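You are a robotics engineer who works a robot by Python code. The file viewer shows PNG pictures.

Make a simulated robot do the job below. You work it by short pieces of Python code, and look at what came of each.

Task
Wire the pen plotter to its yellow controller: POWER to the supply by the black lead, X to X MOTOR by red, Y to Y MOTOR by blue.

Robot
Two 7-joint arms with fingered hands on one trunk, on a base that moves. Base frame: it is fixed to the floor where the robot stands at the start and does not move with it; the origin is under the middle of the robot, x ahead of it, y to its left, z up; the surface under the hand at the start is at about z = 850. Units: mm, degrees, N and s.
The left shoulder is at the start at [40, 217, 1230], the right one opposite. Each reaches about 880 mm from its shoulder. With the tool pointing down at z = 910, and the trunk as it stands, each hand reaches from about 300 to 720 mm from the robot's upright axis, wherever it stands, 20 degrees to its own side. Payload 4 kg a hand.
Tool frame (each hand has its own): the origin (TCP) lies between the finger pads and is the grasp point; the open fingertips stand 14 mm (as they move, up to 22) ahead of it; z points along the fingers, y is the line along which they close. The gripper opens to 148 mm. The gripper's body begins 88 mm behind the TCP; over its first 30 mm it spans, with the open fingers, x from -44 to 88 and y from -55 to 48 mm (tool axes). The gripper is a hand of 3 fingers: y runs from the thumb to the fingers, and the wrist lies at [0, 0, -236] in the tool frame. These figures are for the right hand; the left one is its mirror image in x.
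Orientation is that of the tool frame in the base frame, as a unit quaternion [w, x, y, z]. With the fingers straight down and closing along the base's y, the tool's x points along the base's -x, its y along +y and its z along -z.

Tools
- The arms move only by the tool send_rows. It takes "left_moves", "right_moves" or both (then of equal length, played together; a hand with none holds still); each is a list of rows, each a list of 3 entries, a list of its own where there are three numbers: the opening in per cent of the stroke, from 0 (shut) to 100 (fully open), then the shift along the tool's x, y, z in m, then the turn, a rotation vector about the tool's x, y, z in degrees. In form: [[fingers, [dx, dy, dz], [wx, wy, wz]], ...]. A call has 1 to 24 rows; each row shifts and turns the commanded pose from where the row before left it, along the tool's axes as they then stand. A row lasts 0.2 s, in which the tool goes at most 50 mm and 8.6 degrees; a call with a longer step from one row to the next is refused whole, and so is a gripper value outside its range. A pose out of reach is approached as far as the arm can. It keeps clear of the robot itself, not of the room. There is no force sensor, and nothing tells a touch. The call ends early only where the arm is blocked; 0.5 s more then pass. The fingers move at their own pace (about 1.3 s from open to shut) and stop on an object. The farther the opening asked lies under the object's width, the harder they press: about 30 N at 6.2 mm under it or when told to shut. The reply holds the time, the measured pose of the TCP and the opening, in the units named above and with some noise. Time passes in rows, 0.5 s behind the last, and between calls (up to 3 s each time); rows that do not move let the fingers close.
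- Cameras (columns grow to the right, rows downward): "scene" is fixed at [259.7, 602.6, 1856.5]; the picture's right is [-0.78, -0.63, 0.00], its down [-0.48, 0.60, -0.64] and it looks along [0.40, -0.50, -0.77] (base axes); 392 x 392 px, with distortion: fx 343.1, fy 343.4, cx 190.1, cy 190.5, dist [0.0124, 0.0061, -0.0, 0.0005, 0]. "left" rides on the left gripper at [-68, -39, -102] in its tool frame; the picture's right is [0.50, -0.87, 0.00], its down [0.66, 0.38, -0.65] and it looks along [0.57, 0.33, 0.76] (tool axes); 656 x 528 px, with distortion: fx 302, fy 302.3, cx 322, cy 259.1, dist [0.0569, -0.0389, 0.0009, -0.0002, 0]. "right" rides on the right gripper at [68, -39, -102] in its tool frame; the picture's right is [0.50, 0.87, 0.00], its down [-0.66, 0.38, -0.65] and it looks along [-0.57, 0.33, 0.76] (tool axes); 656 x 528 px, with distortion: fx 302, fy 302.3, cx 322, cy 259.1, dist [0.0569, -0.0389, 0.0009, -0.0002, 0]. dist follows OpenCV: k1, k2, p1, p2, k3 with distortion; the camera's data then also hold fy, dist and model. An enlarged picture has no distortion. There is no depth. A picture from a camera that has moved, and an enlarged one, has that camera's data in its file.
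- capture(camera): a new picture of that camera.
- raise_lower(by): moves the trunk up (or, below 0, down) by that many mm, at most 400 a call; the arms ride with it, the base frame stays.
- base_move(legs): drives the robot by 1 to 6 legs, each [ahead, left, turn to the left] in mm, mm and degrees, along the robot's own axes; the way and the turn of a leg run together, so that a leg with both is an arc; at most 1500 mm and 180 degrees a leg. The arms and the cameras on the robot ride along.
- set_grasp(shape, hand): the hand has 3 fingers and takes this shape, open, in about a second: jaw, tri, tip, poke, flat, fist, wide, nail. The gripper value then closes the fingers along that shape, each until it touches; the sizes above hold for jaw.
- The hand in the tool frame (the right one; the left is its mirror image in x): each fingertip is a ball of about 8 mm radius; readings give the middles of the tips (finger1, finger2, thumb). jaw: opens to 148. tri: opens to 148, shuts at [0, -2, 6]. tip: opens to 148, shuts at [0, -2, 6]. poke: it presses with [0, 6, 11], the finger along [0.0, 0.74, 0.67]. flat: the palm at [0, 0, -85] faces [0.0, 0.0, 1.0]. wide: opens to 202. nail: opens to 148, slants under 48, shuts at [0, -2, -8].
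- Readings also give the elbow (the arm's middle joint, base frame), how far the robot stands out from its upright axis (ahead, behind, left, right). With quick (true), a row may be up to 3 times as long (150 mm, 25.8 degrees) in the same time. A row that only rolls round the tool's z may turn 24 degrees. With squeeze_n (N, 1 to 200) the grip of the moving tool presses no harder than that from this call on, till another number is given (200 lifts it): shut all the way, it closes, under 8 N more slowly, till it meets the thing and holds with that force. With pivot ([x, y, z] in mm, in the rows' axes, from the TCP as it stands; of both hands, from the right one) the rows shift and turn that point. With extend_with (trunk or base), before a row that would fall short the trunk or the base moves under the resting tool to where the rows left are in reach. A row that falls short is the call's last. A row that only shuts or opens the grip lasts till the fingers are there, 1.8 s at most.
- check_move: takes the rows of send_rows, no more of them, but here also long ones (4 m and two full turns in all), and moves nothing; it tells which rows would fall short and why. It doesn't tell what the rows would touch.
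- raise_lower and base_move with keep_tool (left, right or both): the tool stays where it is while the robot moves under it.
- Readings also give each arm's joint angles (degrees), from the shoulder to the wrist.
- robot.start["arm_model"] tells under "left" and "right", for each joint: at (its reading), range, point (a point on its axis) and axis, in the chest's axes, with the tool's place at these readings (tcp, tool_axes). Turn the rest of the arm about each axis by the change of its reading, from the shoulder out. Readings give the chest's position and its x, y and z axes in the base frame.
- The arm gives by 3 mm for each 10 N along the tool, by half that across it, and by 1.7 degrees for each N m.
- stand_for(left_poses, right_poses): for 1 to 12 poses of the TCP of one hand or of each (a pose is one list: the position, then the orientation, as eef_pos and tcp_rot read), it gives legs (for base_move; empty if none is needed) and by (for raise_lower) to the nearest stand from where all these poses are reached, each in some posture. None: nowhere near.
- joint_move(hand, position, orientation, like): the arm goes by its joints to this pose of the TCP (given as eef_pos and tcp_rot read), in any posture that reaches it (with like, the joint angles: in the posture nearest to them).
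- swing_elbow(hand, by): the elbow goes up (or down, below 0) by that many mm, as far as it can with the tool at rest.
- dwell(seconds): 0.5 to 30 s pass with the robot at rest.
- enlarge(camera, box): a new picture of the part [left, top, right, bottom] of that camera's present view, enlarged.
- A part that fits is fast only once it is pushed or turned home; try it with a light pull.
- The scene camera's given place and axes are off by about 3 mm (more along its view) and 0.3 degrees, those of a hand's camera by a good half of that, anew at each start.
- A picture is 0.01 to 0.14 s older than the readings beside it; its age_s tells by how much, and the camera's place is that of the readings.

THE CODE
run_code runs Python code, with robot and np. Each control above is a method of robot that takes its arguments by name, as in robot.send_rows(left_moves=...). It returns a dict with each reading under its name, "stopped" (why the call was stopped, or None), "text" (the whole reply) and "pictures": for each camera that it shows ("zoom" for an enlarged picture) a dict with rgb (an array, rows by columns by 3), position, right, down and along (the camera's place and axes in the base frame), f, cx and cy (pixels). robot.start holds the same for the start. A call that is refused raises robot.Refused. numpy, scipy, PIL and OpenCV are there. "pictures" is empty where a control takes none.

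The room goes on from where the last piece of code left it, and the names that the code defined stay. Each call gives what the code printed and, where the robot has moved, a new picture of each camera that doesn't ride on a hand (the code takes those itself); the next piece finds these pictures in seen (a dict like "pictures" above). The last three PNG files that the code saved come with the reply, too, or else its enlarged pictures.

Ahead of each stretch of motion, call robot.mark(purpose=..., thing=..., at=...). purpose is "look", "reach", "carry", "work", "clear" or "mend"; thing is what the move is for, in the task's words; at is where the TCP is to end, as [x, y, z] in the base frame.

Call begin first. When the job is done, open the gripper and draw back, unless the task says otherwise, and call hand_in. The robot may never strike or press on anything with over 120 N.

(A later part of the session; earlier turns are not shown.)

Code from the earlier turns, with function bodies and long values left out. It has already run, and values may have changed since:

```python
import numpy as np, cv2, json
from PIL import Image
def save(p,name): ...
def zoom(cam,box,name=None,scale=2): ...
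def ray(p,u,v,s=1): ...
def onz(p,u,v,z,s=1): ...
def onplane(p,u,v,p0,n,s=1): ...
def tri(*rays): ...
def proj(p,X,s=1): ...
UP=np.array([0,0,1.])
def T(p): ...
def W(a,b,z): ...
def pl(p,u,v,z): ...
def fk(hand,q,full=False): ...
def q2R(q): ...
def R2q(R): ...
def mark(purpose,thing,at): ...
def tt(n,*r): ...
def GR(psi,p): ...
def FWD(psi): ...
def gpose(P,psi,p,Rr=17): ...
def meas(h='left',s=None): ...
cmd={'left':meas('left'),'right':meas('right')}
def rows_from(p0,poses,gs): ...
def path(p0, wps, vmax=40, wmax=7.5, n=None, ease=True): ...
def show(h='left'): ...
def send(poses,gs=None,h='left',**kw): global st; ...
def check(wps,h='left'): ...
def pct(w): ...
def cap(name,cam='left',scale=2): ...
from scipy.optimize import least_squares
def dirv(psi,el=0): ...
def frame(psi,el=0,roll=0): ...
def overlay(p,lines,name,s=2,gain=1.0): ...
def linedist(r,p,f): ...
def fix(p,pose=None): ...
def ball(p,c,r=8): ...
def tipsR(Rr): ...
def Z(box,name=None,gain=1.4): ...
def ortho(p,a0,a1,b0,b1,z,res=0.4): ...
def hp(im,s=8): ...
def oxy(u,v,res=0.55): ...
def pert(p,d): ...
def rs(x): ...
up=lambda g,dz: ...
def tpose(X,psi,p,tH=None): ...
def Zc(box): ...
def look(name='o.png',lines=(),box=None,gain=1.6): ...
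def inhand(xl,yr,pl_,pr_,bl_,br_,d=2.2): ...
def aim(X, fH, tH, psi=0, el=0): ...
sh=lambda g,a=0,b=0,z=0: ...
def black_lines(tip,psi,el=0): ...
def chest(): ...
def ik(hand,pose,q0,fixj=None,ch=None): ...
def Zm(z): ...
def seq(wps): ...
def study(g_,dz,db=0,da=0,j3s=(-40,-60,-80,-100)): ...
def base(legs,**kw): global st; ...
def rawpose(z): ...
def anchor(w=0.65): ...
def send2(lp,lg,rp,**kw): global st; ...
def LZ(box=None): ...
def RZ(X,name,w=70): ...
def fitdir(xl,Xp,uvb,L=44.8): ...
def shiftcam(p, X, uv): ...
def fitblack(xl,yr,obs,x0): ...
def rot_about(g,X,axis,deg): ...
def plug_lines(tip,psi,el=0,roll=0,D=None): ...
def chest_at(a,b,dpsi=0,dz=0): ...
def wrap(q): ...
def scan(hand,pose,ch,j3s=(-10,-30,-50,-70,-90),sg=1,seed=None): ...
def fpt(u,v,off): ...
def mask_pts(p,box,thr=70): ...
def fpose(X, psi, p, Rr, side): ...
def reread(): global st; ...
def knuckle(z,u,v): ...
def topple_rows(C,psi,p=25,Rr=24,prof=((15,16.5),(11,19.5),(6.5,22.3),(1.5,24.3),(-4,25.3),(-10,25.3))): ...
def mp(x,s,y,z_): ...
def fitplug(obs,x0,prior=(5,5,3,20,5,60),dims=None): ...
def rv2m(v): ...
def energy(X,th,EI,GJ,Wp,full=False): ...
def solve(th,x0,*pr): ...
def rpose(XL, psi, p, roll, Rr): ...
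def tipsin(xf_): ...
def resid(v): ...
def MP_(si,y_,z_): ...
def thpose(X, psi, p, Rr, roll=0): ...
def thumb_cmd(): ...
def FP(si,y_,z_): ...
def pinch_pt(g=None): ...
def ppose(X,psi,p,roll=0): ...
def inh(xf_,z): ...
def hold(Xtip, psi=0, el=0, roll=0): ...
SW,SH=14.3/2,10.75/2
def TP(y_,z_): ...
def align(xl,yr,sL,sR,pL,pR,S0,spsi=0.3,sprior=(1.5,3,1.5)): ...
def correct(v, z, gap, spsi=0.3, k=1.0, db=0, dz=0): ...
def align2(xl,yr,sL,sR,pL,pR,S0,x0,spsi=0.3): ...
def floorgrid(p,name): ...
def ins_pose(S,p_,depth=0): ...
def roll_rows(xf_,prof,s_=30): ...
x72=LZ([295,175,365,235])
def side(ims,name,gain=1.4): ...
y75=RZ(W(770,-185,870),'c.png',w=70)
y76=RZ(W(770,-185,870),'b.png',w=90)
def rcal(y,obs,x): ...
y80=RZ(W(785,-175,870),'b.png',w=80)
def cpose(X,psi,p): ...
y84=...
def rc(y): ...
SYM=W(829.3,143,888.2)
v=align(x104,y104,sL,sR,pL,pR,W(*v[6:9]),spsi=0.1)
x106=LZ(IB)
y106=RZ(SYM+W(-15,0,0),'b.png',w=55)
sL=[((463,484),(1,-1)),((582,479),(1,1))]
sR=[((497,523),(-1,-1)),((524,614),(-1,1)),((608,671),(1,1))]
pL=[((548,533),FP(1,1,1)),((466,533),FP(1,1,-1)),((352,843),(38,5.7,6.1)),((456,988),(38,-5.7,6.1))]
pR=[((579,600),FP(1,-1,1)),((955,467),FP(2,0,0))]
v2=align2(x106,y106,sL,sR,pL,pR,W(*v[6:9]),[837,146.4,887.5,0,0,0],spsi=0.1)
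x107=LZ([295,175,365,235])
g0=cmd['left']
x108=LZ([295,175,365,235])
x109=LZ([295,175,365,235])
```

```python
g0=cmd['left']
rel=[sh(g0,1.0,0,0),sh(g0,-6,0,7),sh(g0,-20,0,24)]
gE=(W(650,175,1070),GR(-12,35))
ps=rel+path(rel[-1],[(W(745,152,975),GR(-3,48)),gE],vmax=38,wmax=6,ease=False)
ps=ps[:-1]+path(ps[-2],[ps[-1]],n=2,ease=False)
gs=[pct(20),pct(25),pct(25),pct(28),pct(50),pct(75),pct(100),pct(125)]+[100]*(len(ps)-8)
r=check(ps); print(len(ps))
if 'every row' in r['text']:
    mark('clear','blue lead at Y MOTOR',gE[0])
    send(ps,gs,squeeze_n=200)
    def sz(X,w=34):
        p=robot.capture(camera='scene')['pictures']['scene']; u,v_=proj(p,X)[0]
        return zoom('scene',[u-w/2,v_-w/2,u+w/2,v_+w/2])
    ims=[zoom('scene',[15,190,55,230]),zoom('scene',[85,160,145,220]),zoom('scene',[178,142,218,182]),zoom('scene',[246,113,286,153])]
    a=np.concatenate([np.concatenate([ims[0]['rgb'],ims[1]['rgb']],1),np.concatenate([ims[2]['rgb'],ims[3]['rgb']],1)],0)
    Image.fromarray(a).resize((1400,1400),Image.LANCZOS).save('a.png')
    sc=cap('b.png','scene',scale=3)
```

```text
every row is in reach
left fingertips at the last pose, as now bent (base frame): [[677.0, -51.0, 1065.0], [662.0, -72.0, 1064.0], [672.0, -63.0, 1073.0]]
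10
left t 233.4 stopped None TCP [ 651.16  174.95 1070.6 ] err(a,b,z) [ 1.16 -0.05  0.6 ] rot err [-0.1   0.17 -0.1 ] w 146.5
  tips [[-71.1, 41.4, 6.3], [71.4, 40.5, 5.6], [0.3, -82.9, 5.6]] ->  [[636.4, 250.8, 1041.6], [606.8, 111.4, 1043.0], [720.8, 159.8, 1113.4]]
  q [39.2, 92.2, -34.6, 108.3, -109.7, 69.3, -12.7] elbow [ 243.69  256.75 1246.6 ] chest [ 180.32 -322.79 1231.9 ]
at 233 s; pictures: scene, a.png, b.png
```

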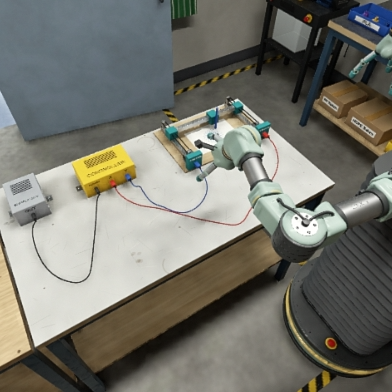

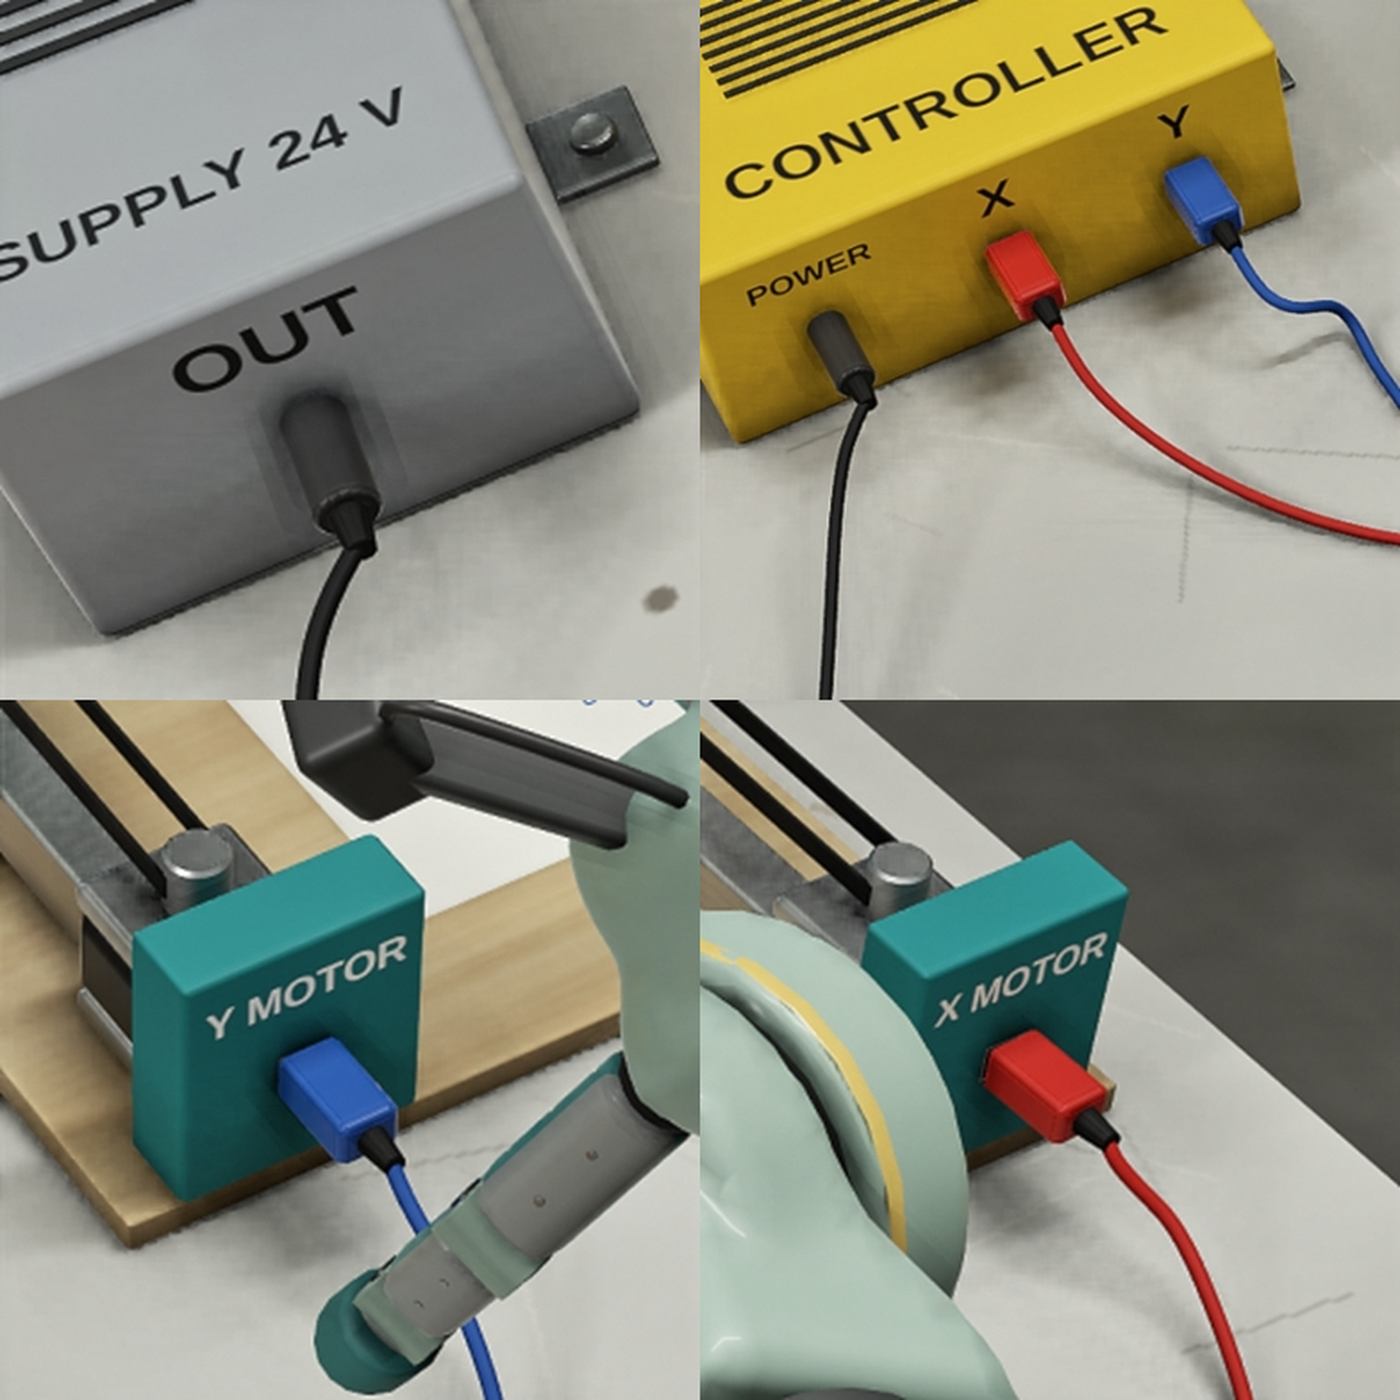

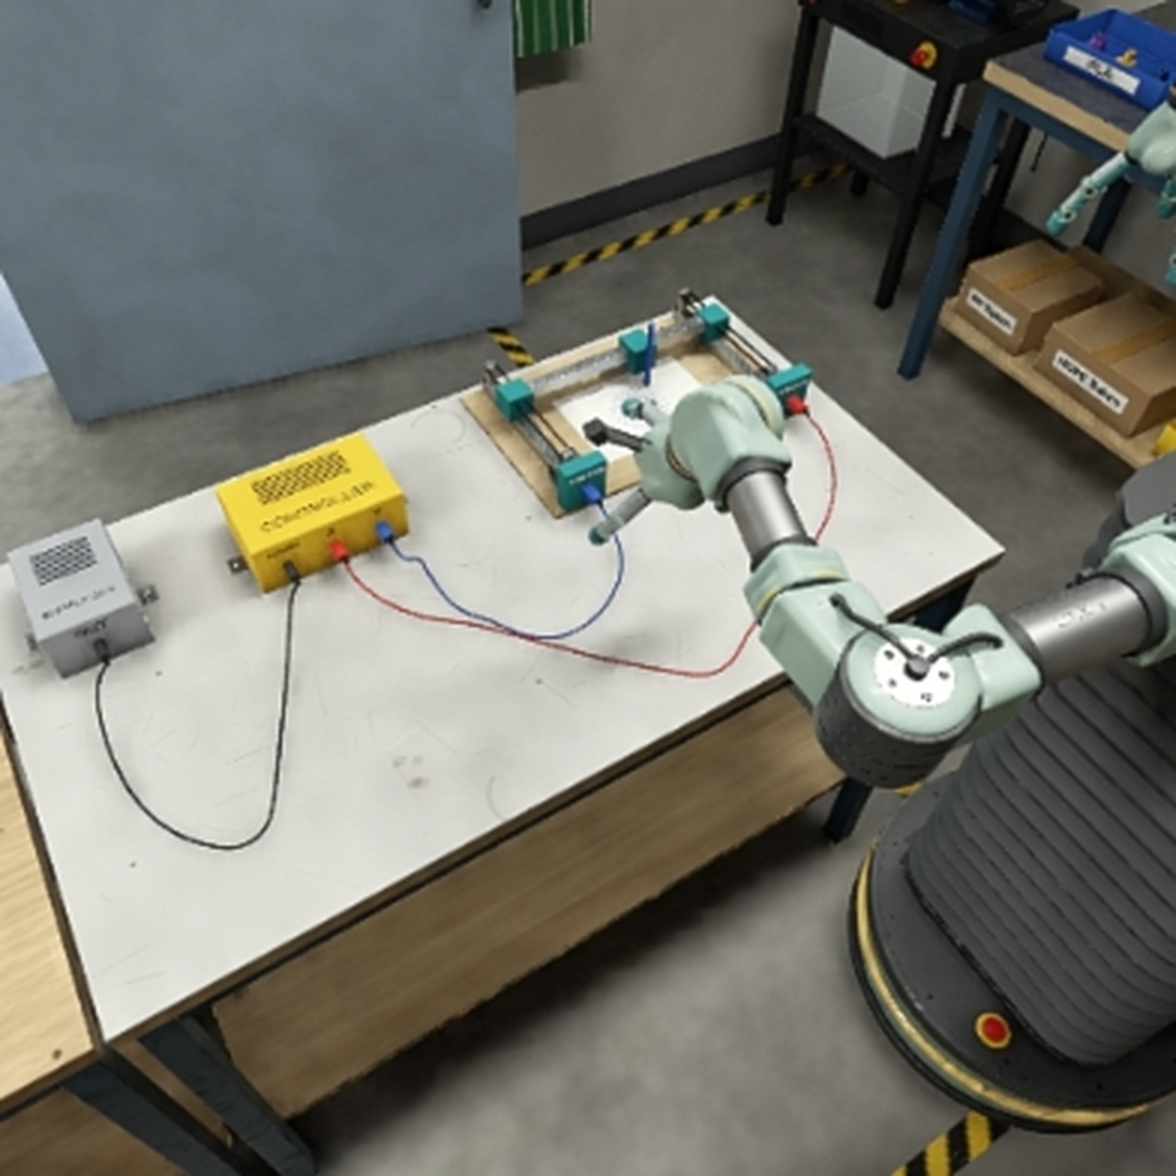

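```python
def CZ(cam,X,w):
    p=robot.capture(camera=cam)['pictures'][cam]; u,v_=proj(p,X)[0]; h=w*0.8
    print(cam,round(u),round(v_)); return zoom(cam,[u-w/2,v_-h/2,u+w/2,v_+h/2])
XM=W(825,-194,888); YM=W(822,146,888)
q1=CZ('right',XM,40); q2=CZ('right',YM,30); q3=CZ('left',XM,36); q4=CZ('left',YM,50)
g_=lambda p:(255*(p['rgb']/255.)**(1/1.4)).astype(np.uint8)
a=np.concatenate([np.concatenate([g_(q1),g_(q2)],1),np.concatenate([g_(q3),g_(q4)],1)],0); Image.fromarray(a).save('a.png')
side([y76,y80,y84],'b.png')
```

```text
right 342 286
right 442 354
left 473 245
left 351 65
at 233 s; pictures: a.png, b.png
```

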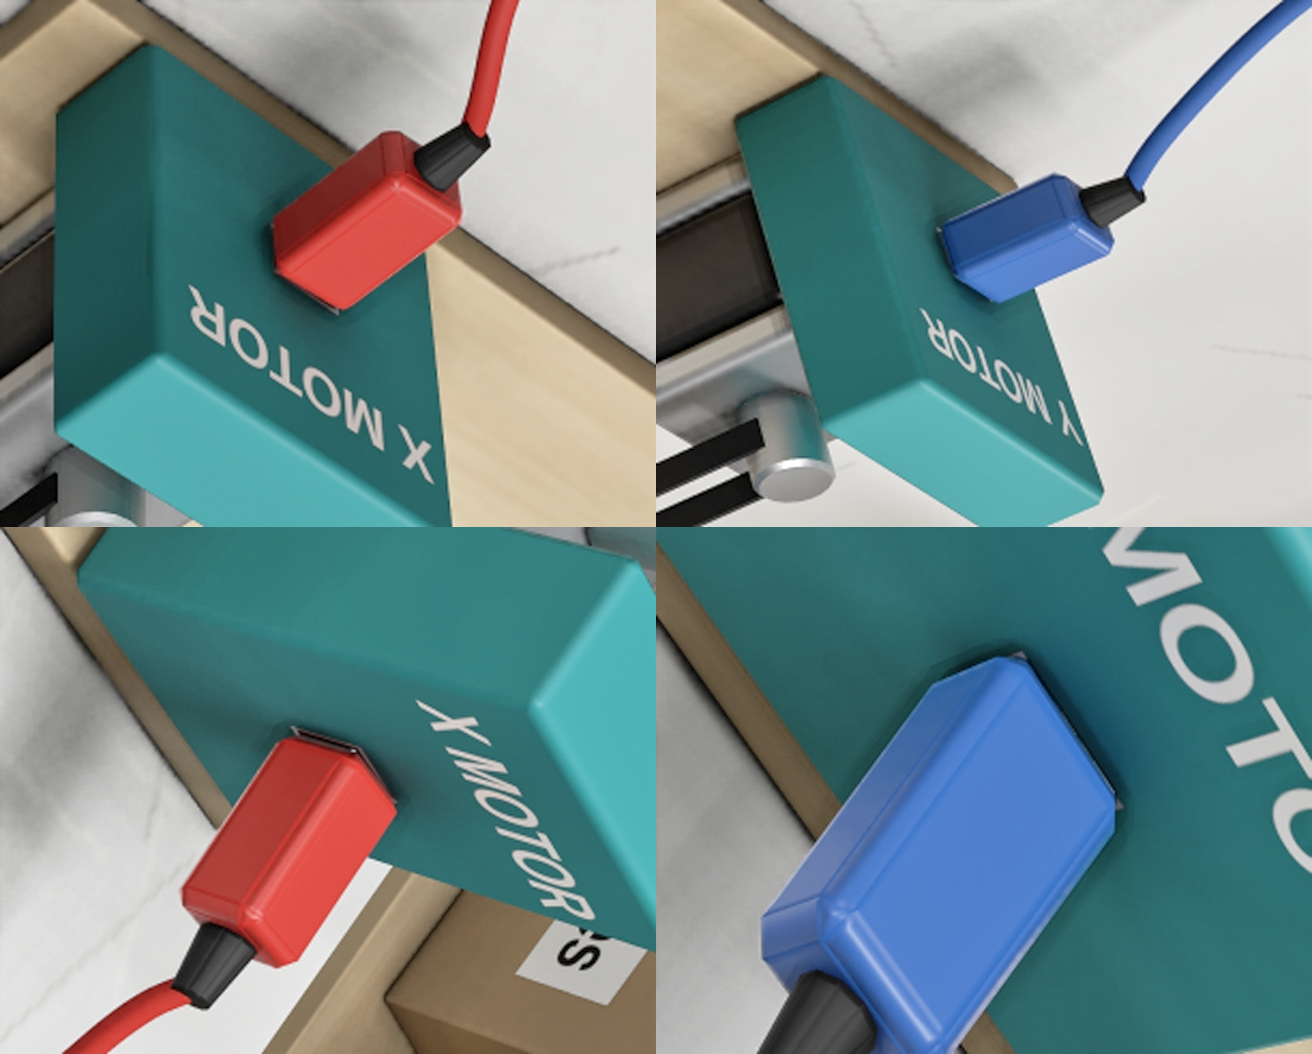

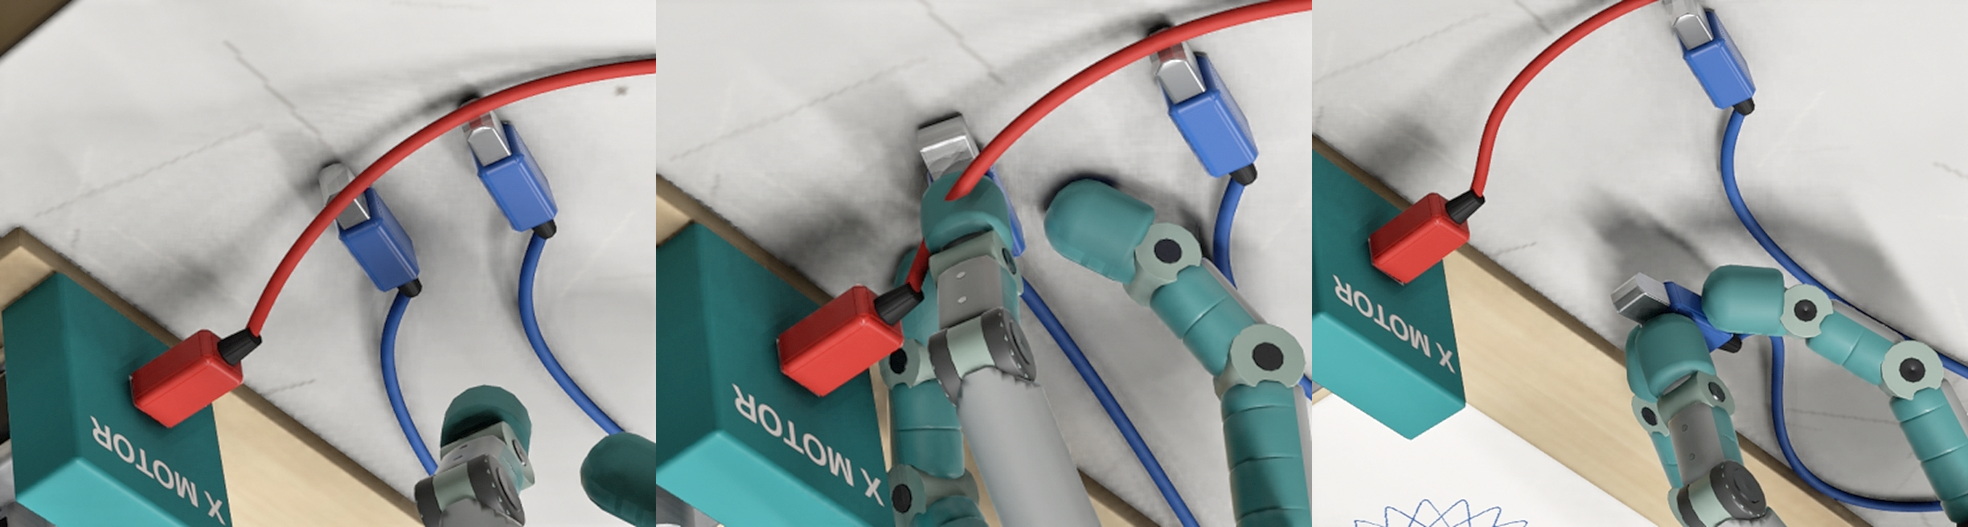

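```python
overlay(q3,[],'a.png',gain=1.5); overlay(q1,[],'b.png',gain=1.5); overlay(y75,[],'c.png',gain=1.5)
```

```text
at 233 s; pictures: a.png, b.png, c.png
```

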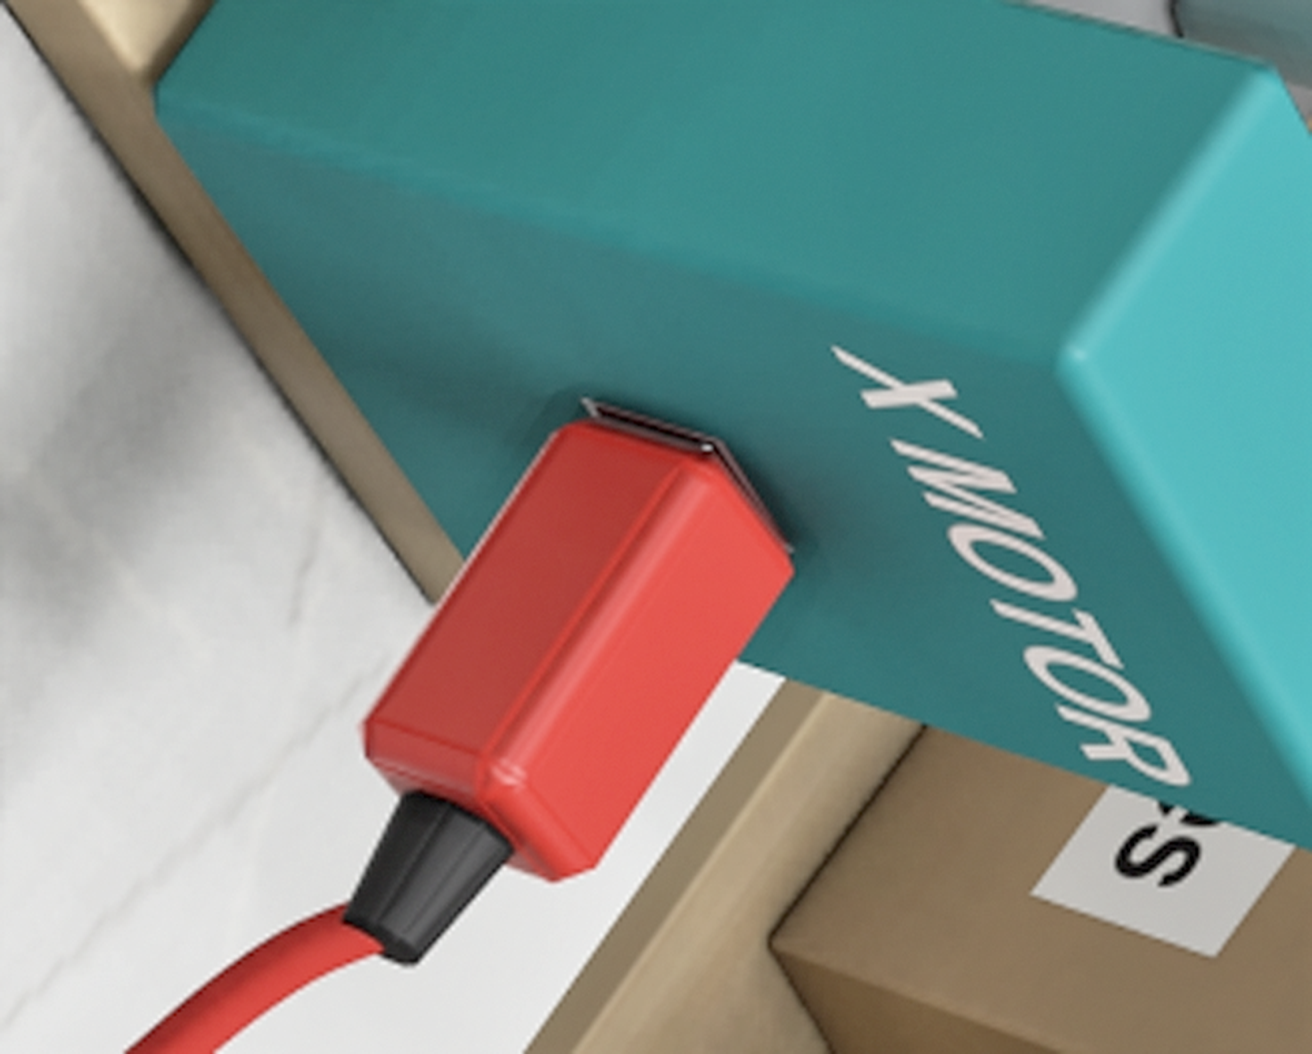

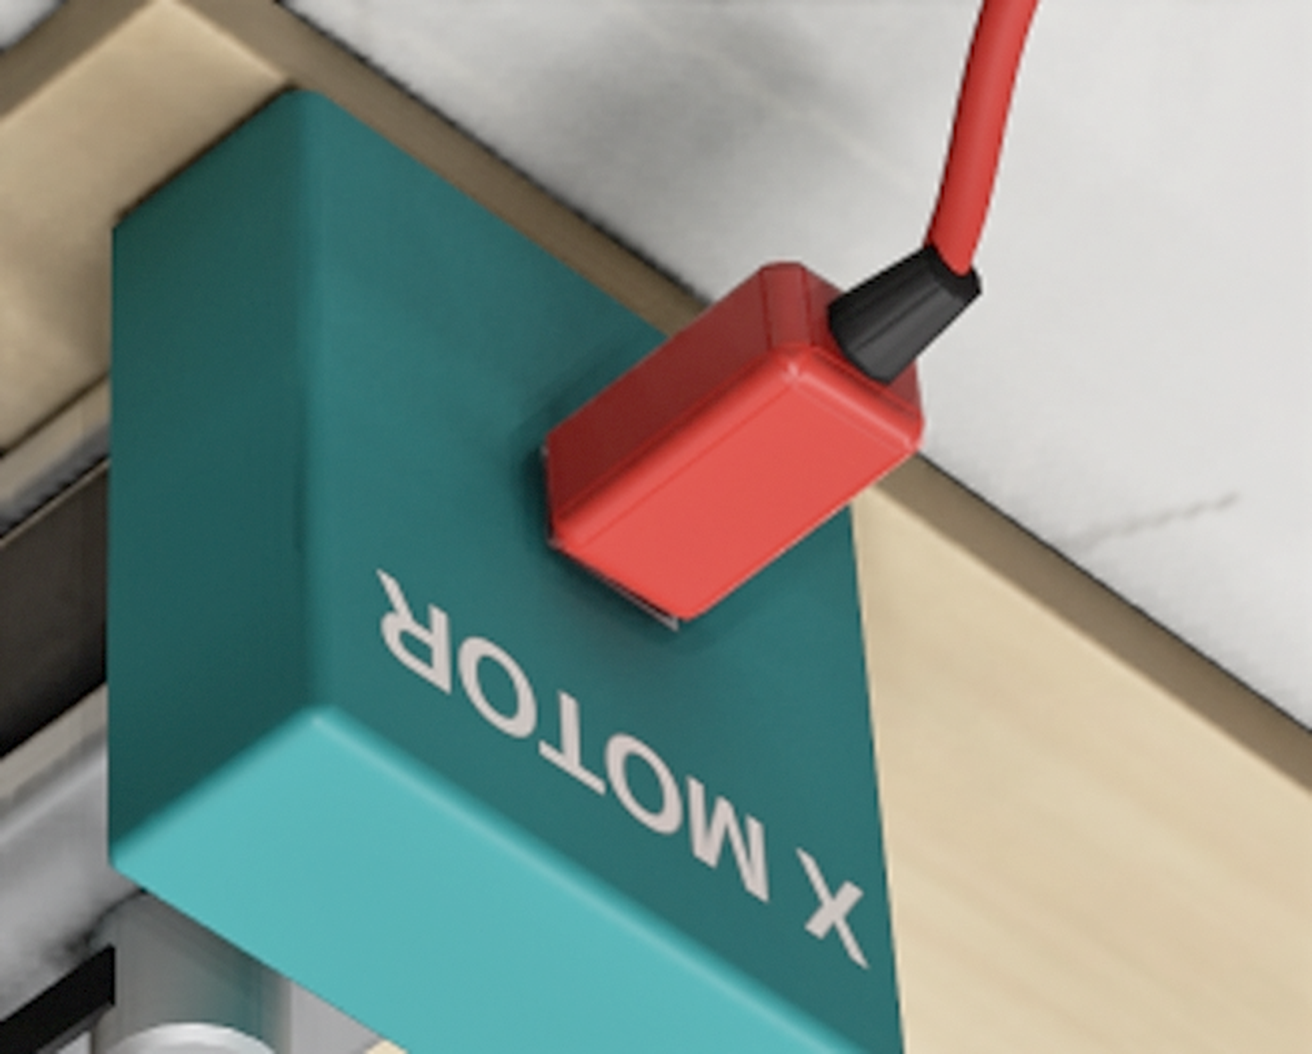

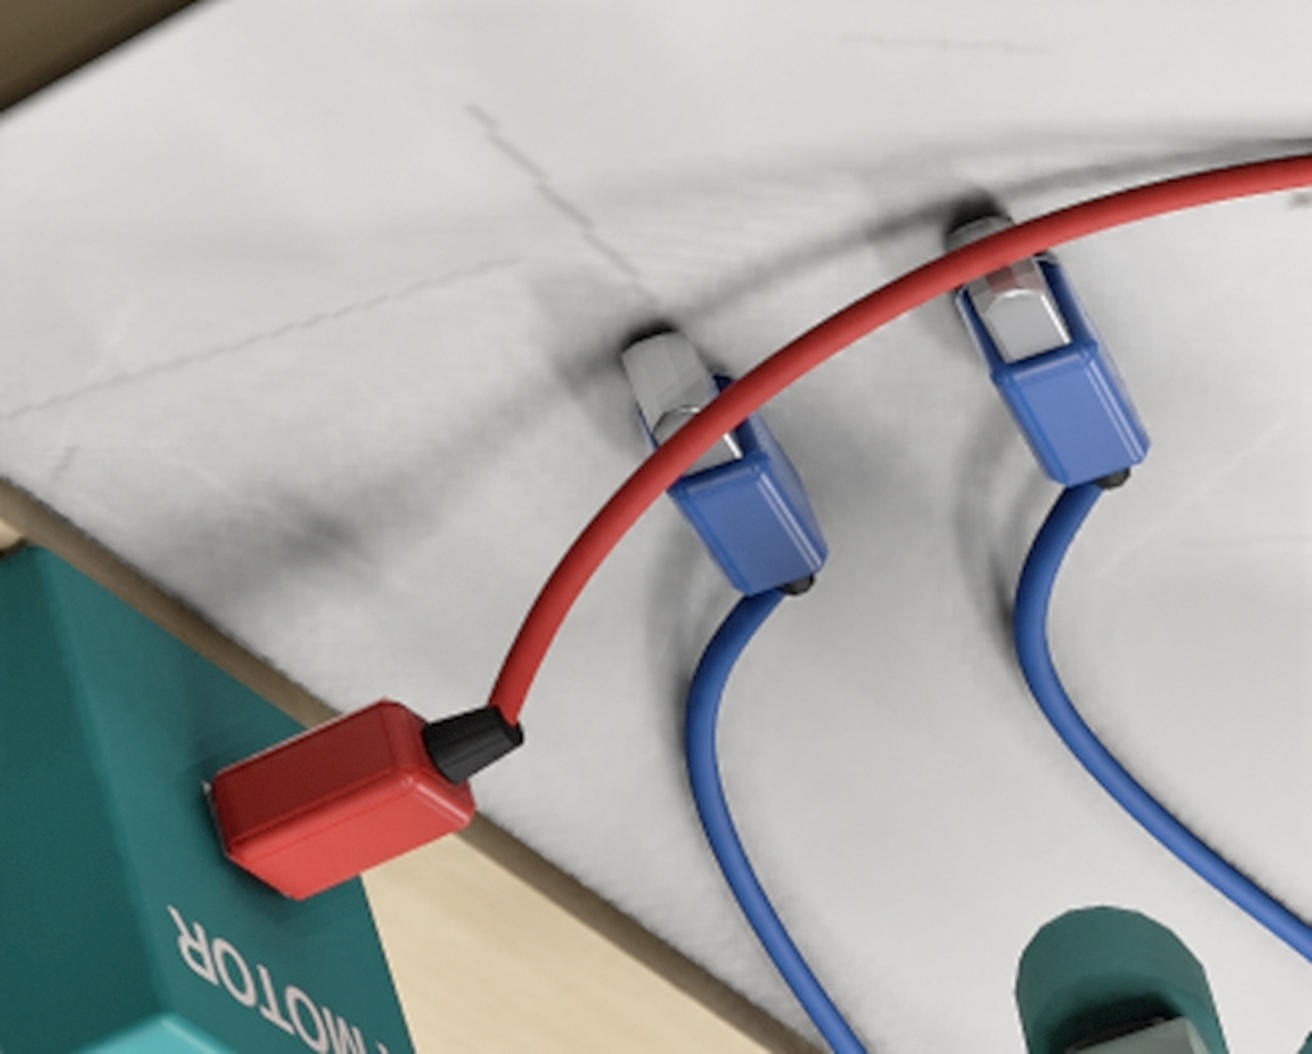

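```python
def seat(views,S0,spsi=0.3):
    ls=np.cross(UP,FWD(spsi)); S=W(*S0); n=len(views)
    def f(v):
        r=[]; psi,el,roll=v[3:6]; mouth=S+ls*v[1]+UP*v[2]; tip=mouth+dirv(psi,el)*v[0]; x=np.r_[T(tip),psi,el,roll]
        for i,(p,ss,pp) in enumerate(views):
            q=pert(p,np.r_[v[6+2*i]*np.array(p['right'])+v[7+2*i]*np.array(p['down']),0,0,0])
            for uv,(y_,z_) in ss: r+=list((proj(q,S+ls*y_*SW+UP*z_*SH,2)[0]-uv)/1.5)
            for uv,m in pp: r+=list((proj(q,mp(x,*m),2)[0]-uv)/3)
        return np.r_[r,v[1]/0.4,v[2]/0.4,v[3]/6,v[4]/4,v[5]/1.5,v[6:]/15]
    so=least_squares(f,np.r_[13,0,0,0,0,0,np.zeros(2*n)]); v=so.x
    print('depth %.2f dy %.2f dz %.2f psi %.1f el %.1f roll %.1f'%tuple(v[:6]),'cam',v[6:].round(1),'res',(so.fun[:-5-2*n]*3).round().astype(int).tolist()); return v
vL=(q3,[((583,398),(1,-1)),((716,440),(1,1)),((795,551),(-1,1))],[((383,932),FP(2,0,0)),((520,783),(38,5.7,6.1)),((595,865),(38,-5.7,6.1)),((704,451),FP(1,1,1)),((594,417),FP(1,1,-1))])
vR=(q1,[((541,445),(-1,-1)),((548,541),(-1,1)),((678,630),(1,1))],[((955,267),FP(2,0,0)),((793,381),(38,-5.7,6.1)),((910,452),(38,5.7,6.1))])
s1=seat([vL,vR],[831.3,-193.7,888])
overlay(q2,[],'a.png',gain=1.5); overlay(q4,[],'b.png',gain=1.5)
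```

```text
depth 12.60 dy 0.50 dz 0.34 psi 3.4 el 0.2 roll -0.7 cam [ 2.6 -0.2  0.5  4.1] res [-11, -4, 12, -1, 1, 3, -11, 18, 5, -7, -2, -10, -3, 0, 5, 3, 3, -4, 0, 2, 0, 1, 4, -1, -1, 4, -9, 1]
at 233 s; pictures: a.png, b.png
```

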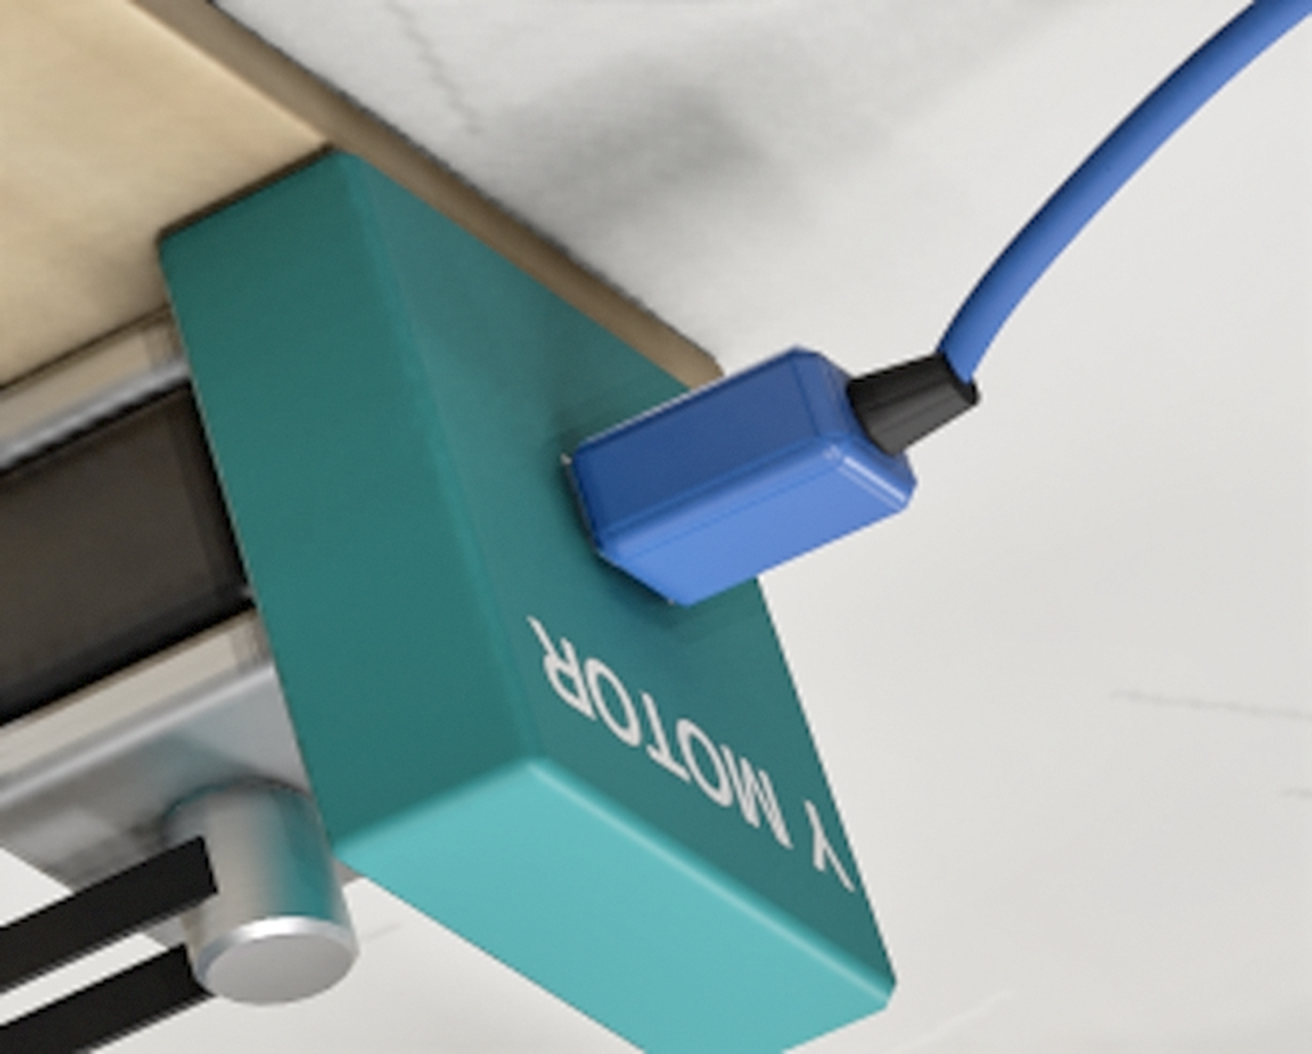

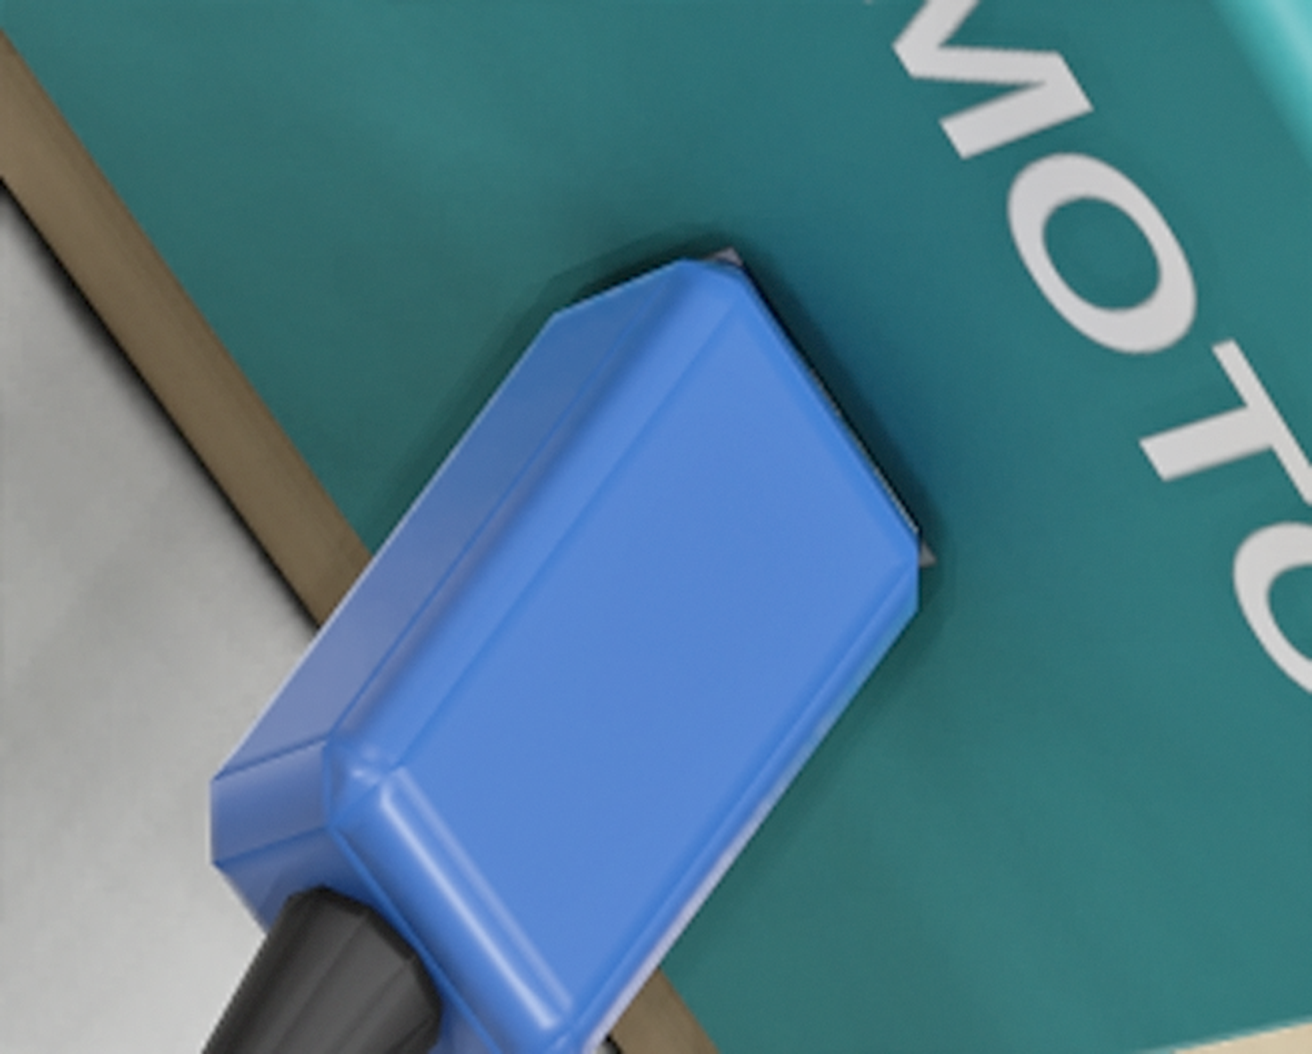

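```python
bR=(q2,[((560,453),(-1,-1)),((595,551),(-1,1))],[((961,376),FP(2,0,0)),((833,463),(38,-5.7,6.1)),((906,511),(38,5.7,6.1))])
bL=(q4,[((732,248),(1,1)),((937,563),(-1,1))],[((395,765),(38,5.7,6.1)),((577,1025),(38,-5.7,6.1))])
s2=seat([bL,bR],[828.6,146.5,888],0.1)
s3=seat([(q3,vL[1],vL[2][1:3]),vR],[831.3,-193.7,888])
SXM=W(831.3,-193.7,888.0)
def fork(a,dz=2.0,db=0,p=52): return ppose(W(a,T(SXM)[1]+db,SXM[2]+dz),0,p)
for cb in (-326,-600,-630):
    print(cb,'\n   ',scan('left',fork(800),chest_at(176,cb),(-40,-55,-80,-105)))
```

```text
depth 12.93 dy -0.10 dz 0.46 psi -0.0 el -0.7 roll -0.4 cam [ 0.3 -1.4  0.3  3.4] res [-1, -4, 1, 4, 3, 7, -5, -8, 3, 1, -2, -1, 6, 1, 1, 2, -9, -1]
depth 12.07 dy 0.37 dz 0.15 psi 3.7 el -0.6 roll -1.6 cam [ 2.6 -0.2  0.5  4.1] res [-12, -3, 11, 0, 0, 4, 2, 1, -1, -2, 2, -3, -1, 3, -1, 2, 6, -3, 1, 3, -6, -2]
-326 
    [33, 19, -40, 104, 153, 93, 16] e[425, -13, 947]
    [41, 26, -55, 104, 158, 91, 30] e[453, 27, 988]
    X[58, 32, -80, 104, 166, 88, 52] e[494, 58, 1063]
    X[75, 31, -105, 104, 173, 82, 74] e[530, 54, 1140]
-600 
    [32, 56, -40, 96, -162, 53, 25] e[354, -94, 1056]
    [41, 60, -55, 96, -162, 48, 36] e[363, -80, 1088]
    X[58, 63, -80, 96, -165, 42, 53] e[380, -71, 1134]
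    X[75, 63, -105, 96, -171, 38, 71] e[400, -72, 1175]
-630 
    [32, 58, -40, 92, -156, 48, 22] e[348, -115, 1066]
    [41, 62, -55, 92, -156, 43, 33] e[356, -103, 1097]
    [58, 65, -80, 92, -160, 36, 51] e[371, -95, 1140]
    X[75, 65, -105, 92, -167, 32, 69] e[390, -96, 1177]
at 233 s; pictures: none, as the robot has not moved
```

```python
mark('mend','red lead at X MOTOR',fork(783,7)[0])
base([[-2,-312,-0.1]])
gP=fork(779,9)
ps=path(cmd['left'],[ppose(W(715,-180,975),-4,45),ppose(W(760,-193,917),0,52),gP],vmax=38,wmax=6)
n=len(ps); gs=[pct(max(14,148-(148-14)*(i+1)/(n-4))) for i in range(n)]
r=check(ps); print(n)
if 'every row' in r['text']:
    send(ps,gs)
    x110=LZ([250,120,430,280]); overlay(x110,[],'a.png',gain=1.4)
    y110=RZ(SXM+W(-30,0,0),'b.png',w=55)
```

```text
stopped None base [ 171.3  -639.92    0.  ] -20.6
left t 235.7 stopped None TCP [ 648.41 -136.12 1068.5 ] err(a,b,z) [0. 0. 0.] rot err [0. 0. 0.] w 147.8
  tips [[-71.1, 41.4, 6.3], [71.4, 40.5, 5.6], [0.3, -82.9, 5.6]] ->  [[633.5, -60.4, 1039.3], [604.1, -199.8, 1041.1], [718.0, -151.1, 1111.3]]
  q [39.2, 92.2, -34.7, 108.2, -109.6, 69.2, -12.7] elbow [ 238.15  -56.85 1248.9 ] chest [ 176.18 -633.52 1232.8 ]
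every row is in reach
left fingertips at the last pose, as now bent (base frame): [[666.0, -381.0, 871.0], [617.0, -514.0, 871.0], [712.0, -474.0, 968.0]]
8
left t 237.9 stopped None TCP [ 779.94 -194.86  908.7 ] err(a,b,z) [ 0.63 -1.16  3.18] rot err [ 0.2   0.23 -0.15] w 19.9
  tips [[-14.0, 7.9, 5.3], [14.6, 9.5, 5.5], [0.3, -20.0, 5.9]] ->  [[779.2, -180.8, 899.3], [778.3, -209.4, 897.8], [796.9, -195.2, 920.8]]
  q [28.9, 62.8, -38.6, 97.7, -156.4, 48.1, 25.6] elbow [ 326.38 -107.05 1087.6 ] chest [ 175.89 -637.04 1232.6 ]
at 238 s; pictures: scene, a.png, b.png
```

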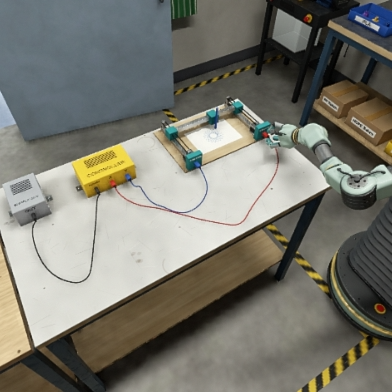

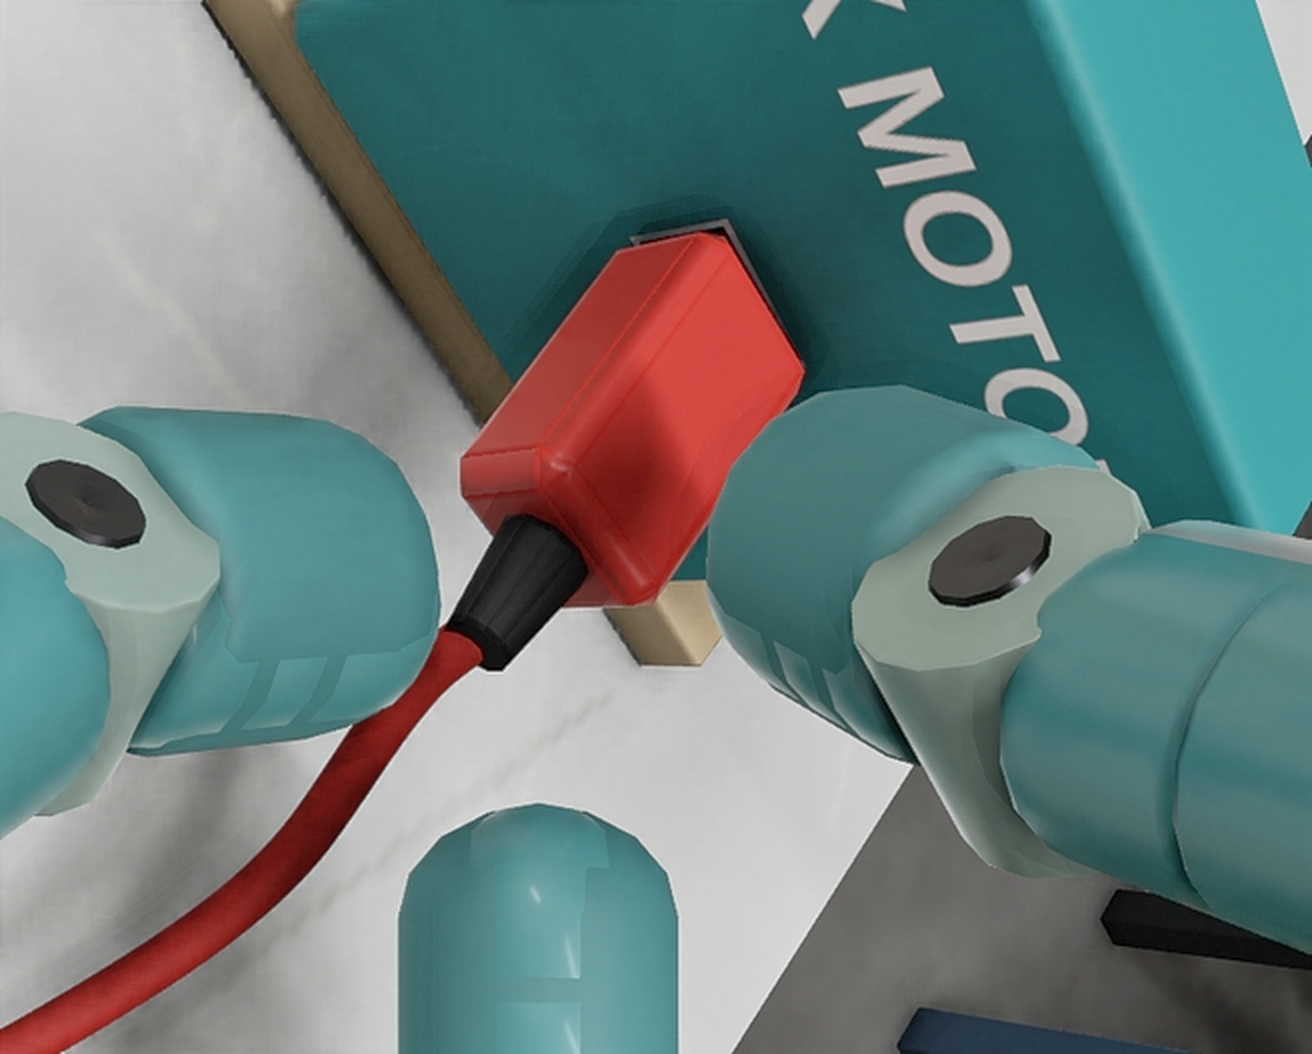

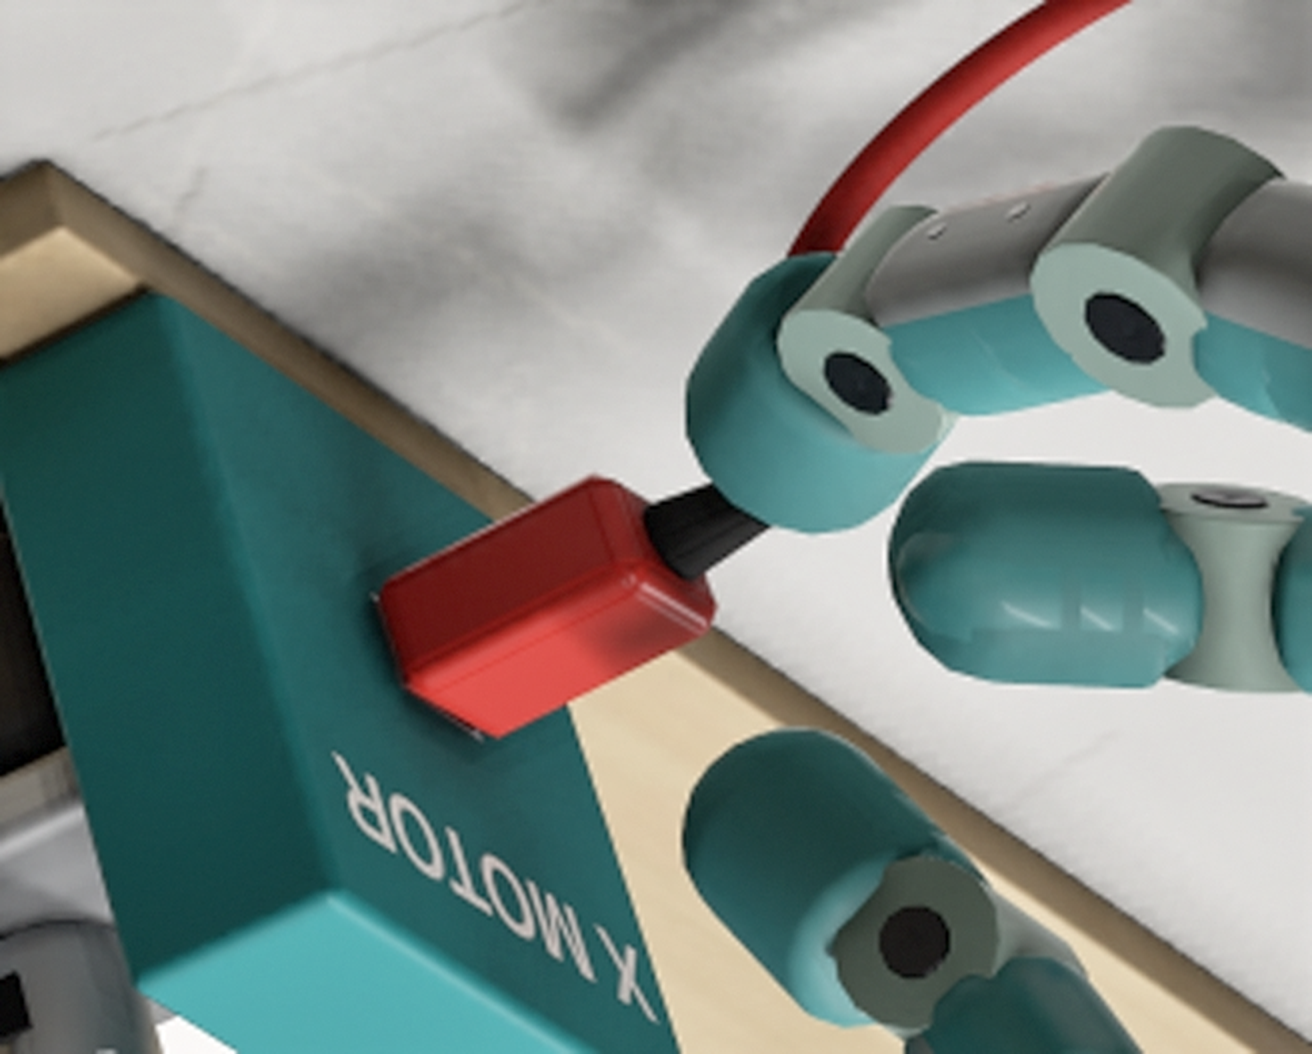

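```python
print(cmd['left'])
pa=LZ([250,120,430,280])
pb=RZ(SXM+W(-30,0,0)-W(0,0,0),'b.png',w=55)
```

```text
(array([ 662.91, -453.2 ,  905.52]), array([[-0.35, -0.58,  0.74],
       [-0.94,  0.21, -0.27],
       [-0.  , -0.79, -0.62]]))
at 238 s; pictures: b.png
```

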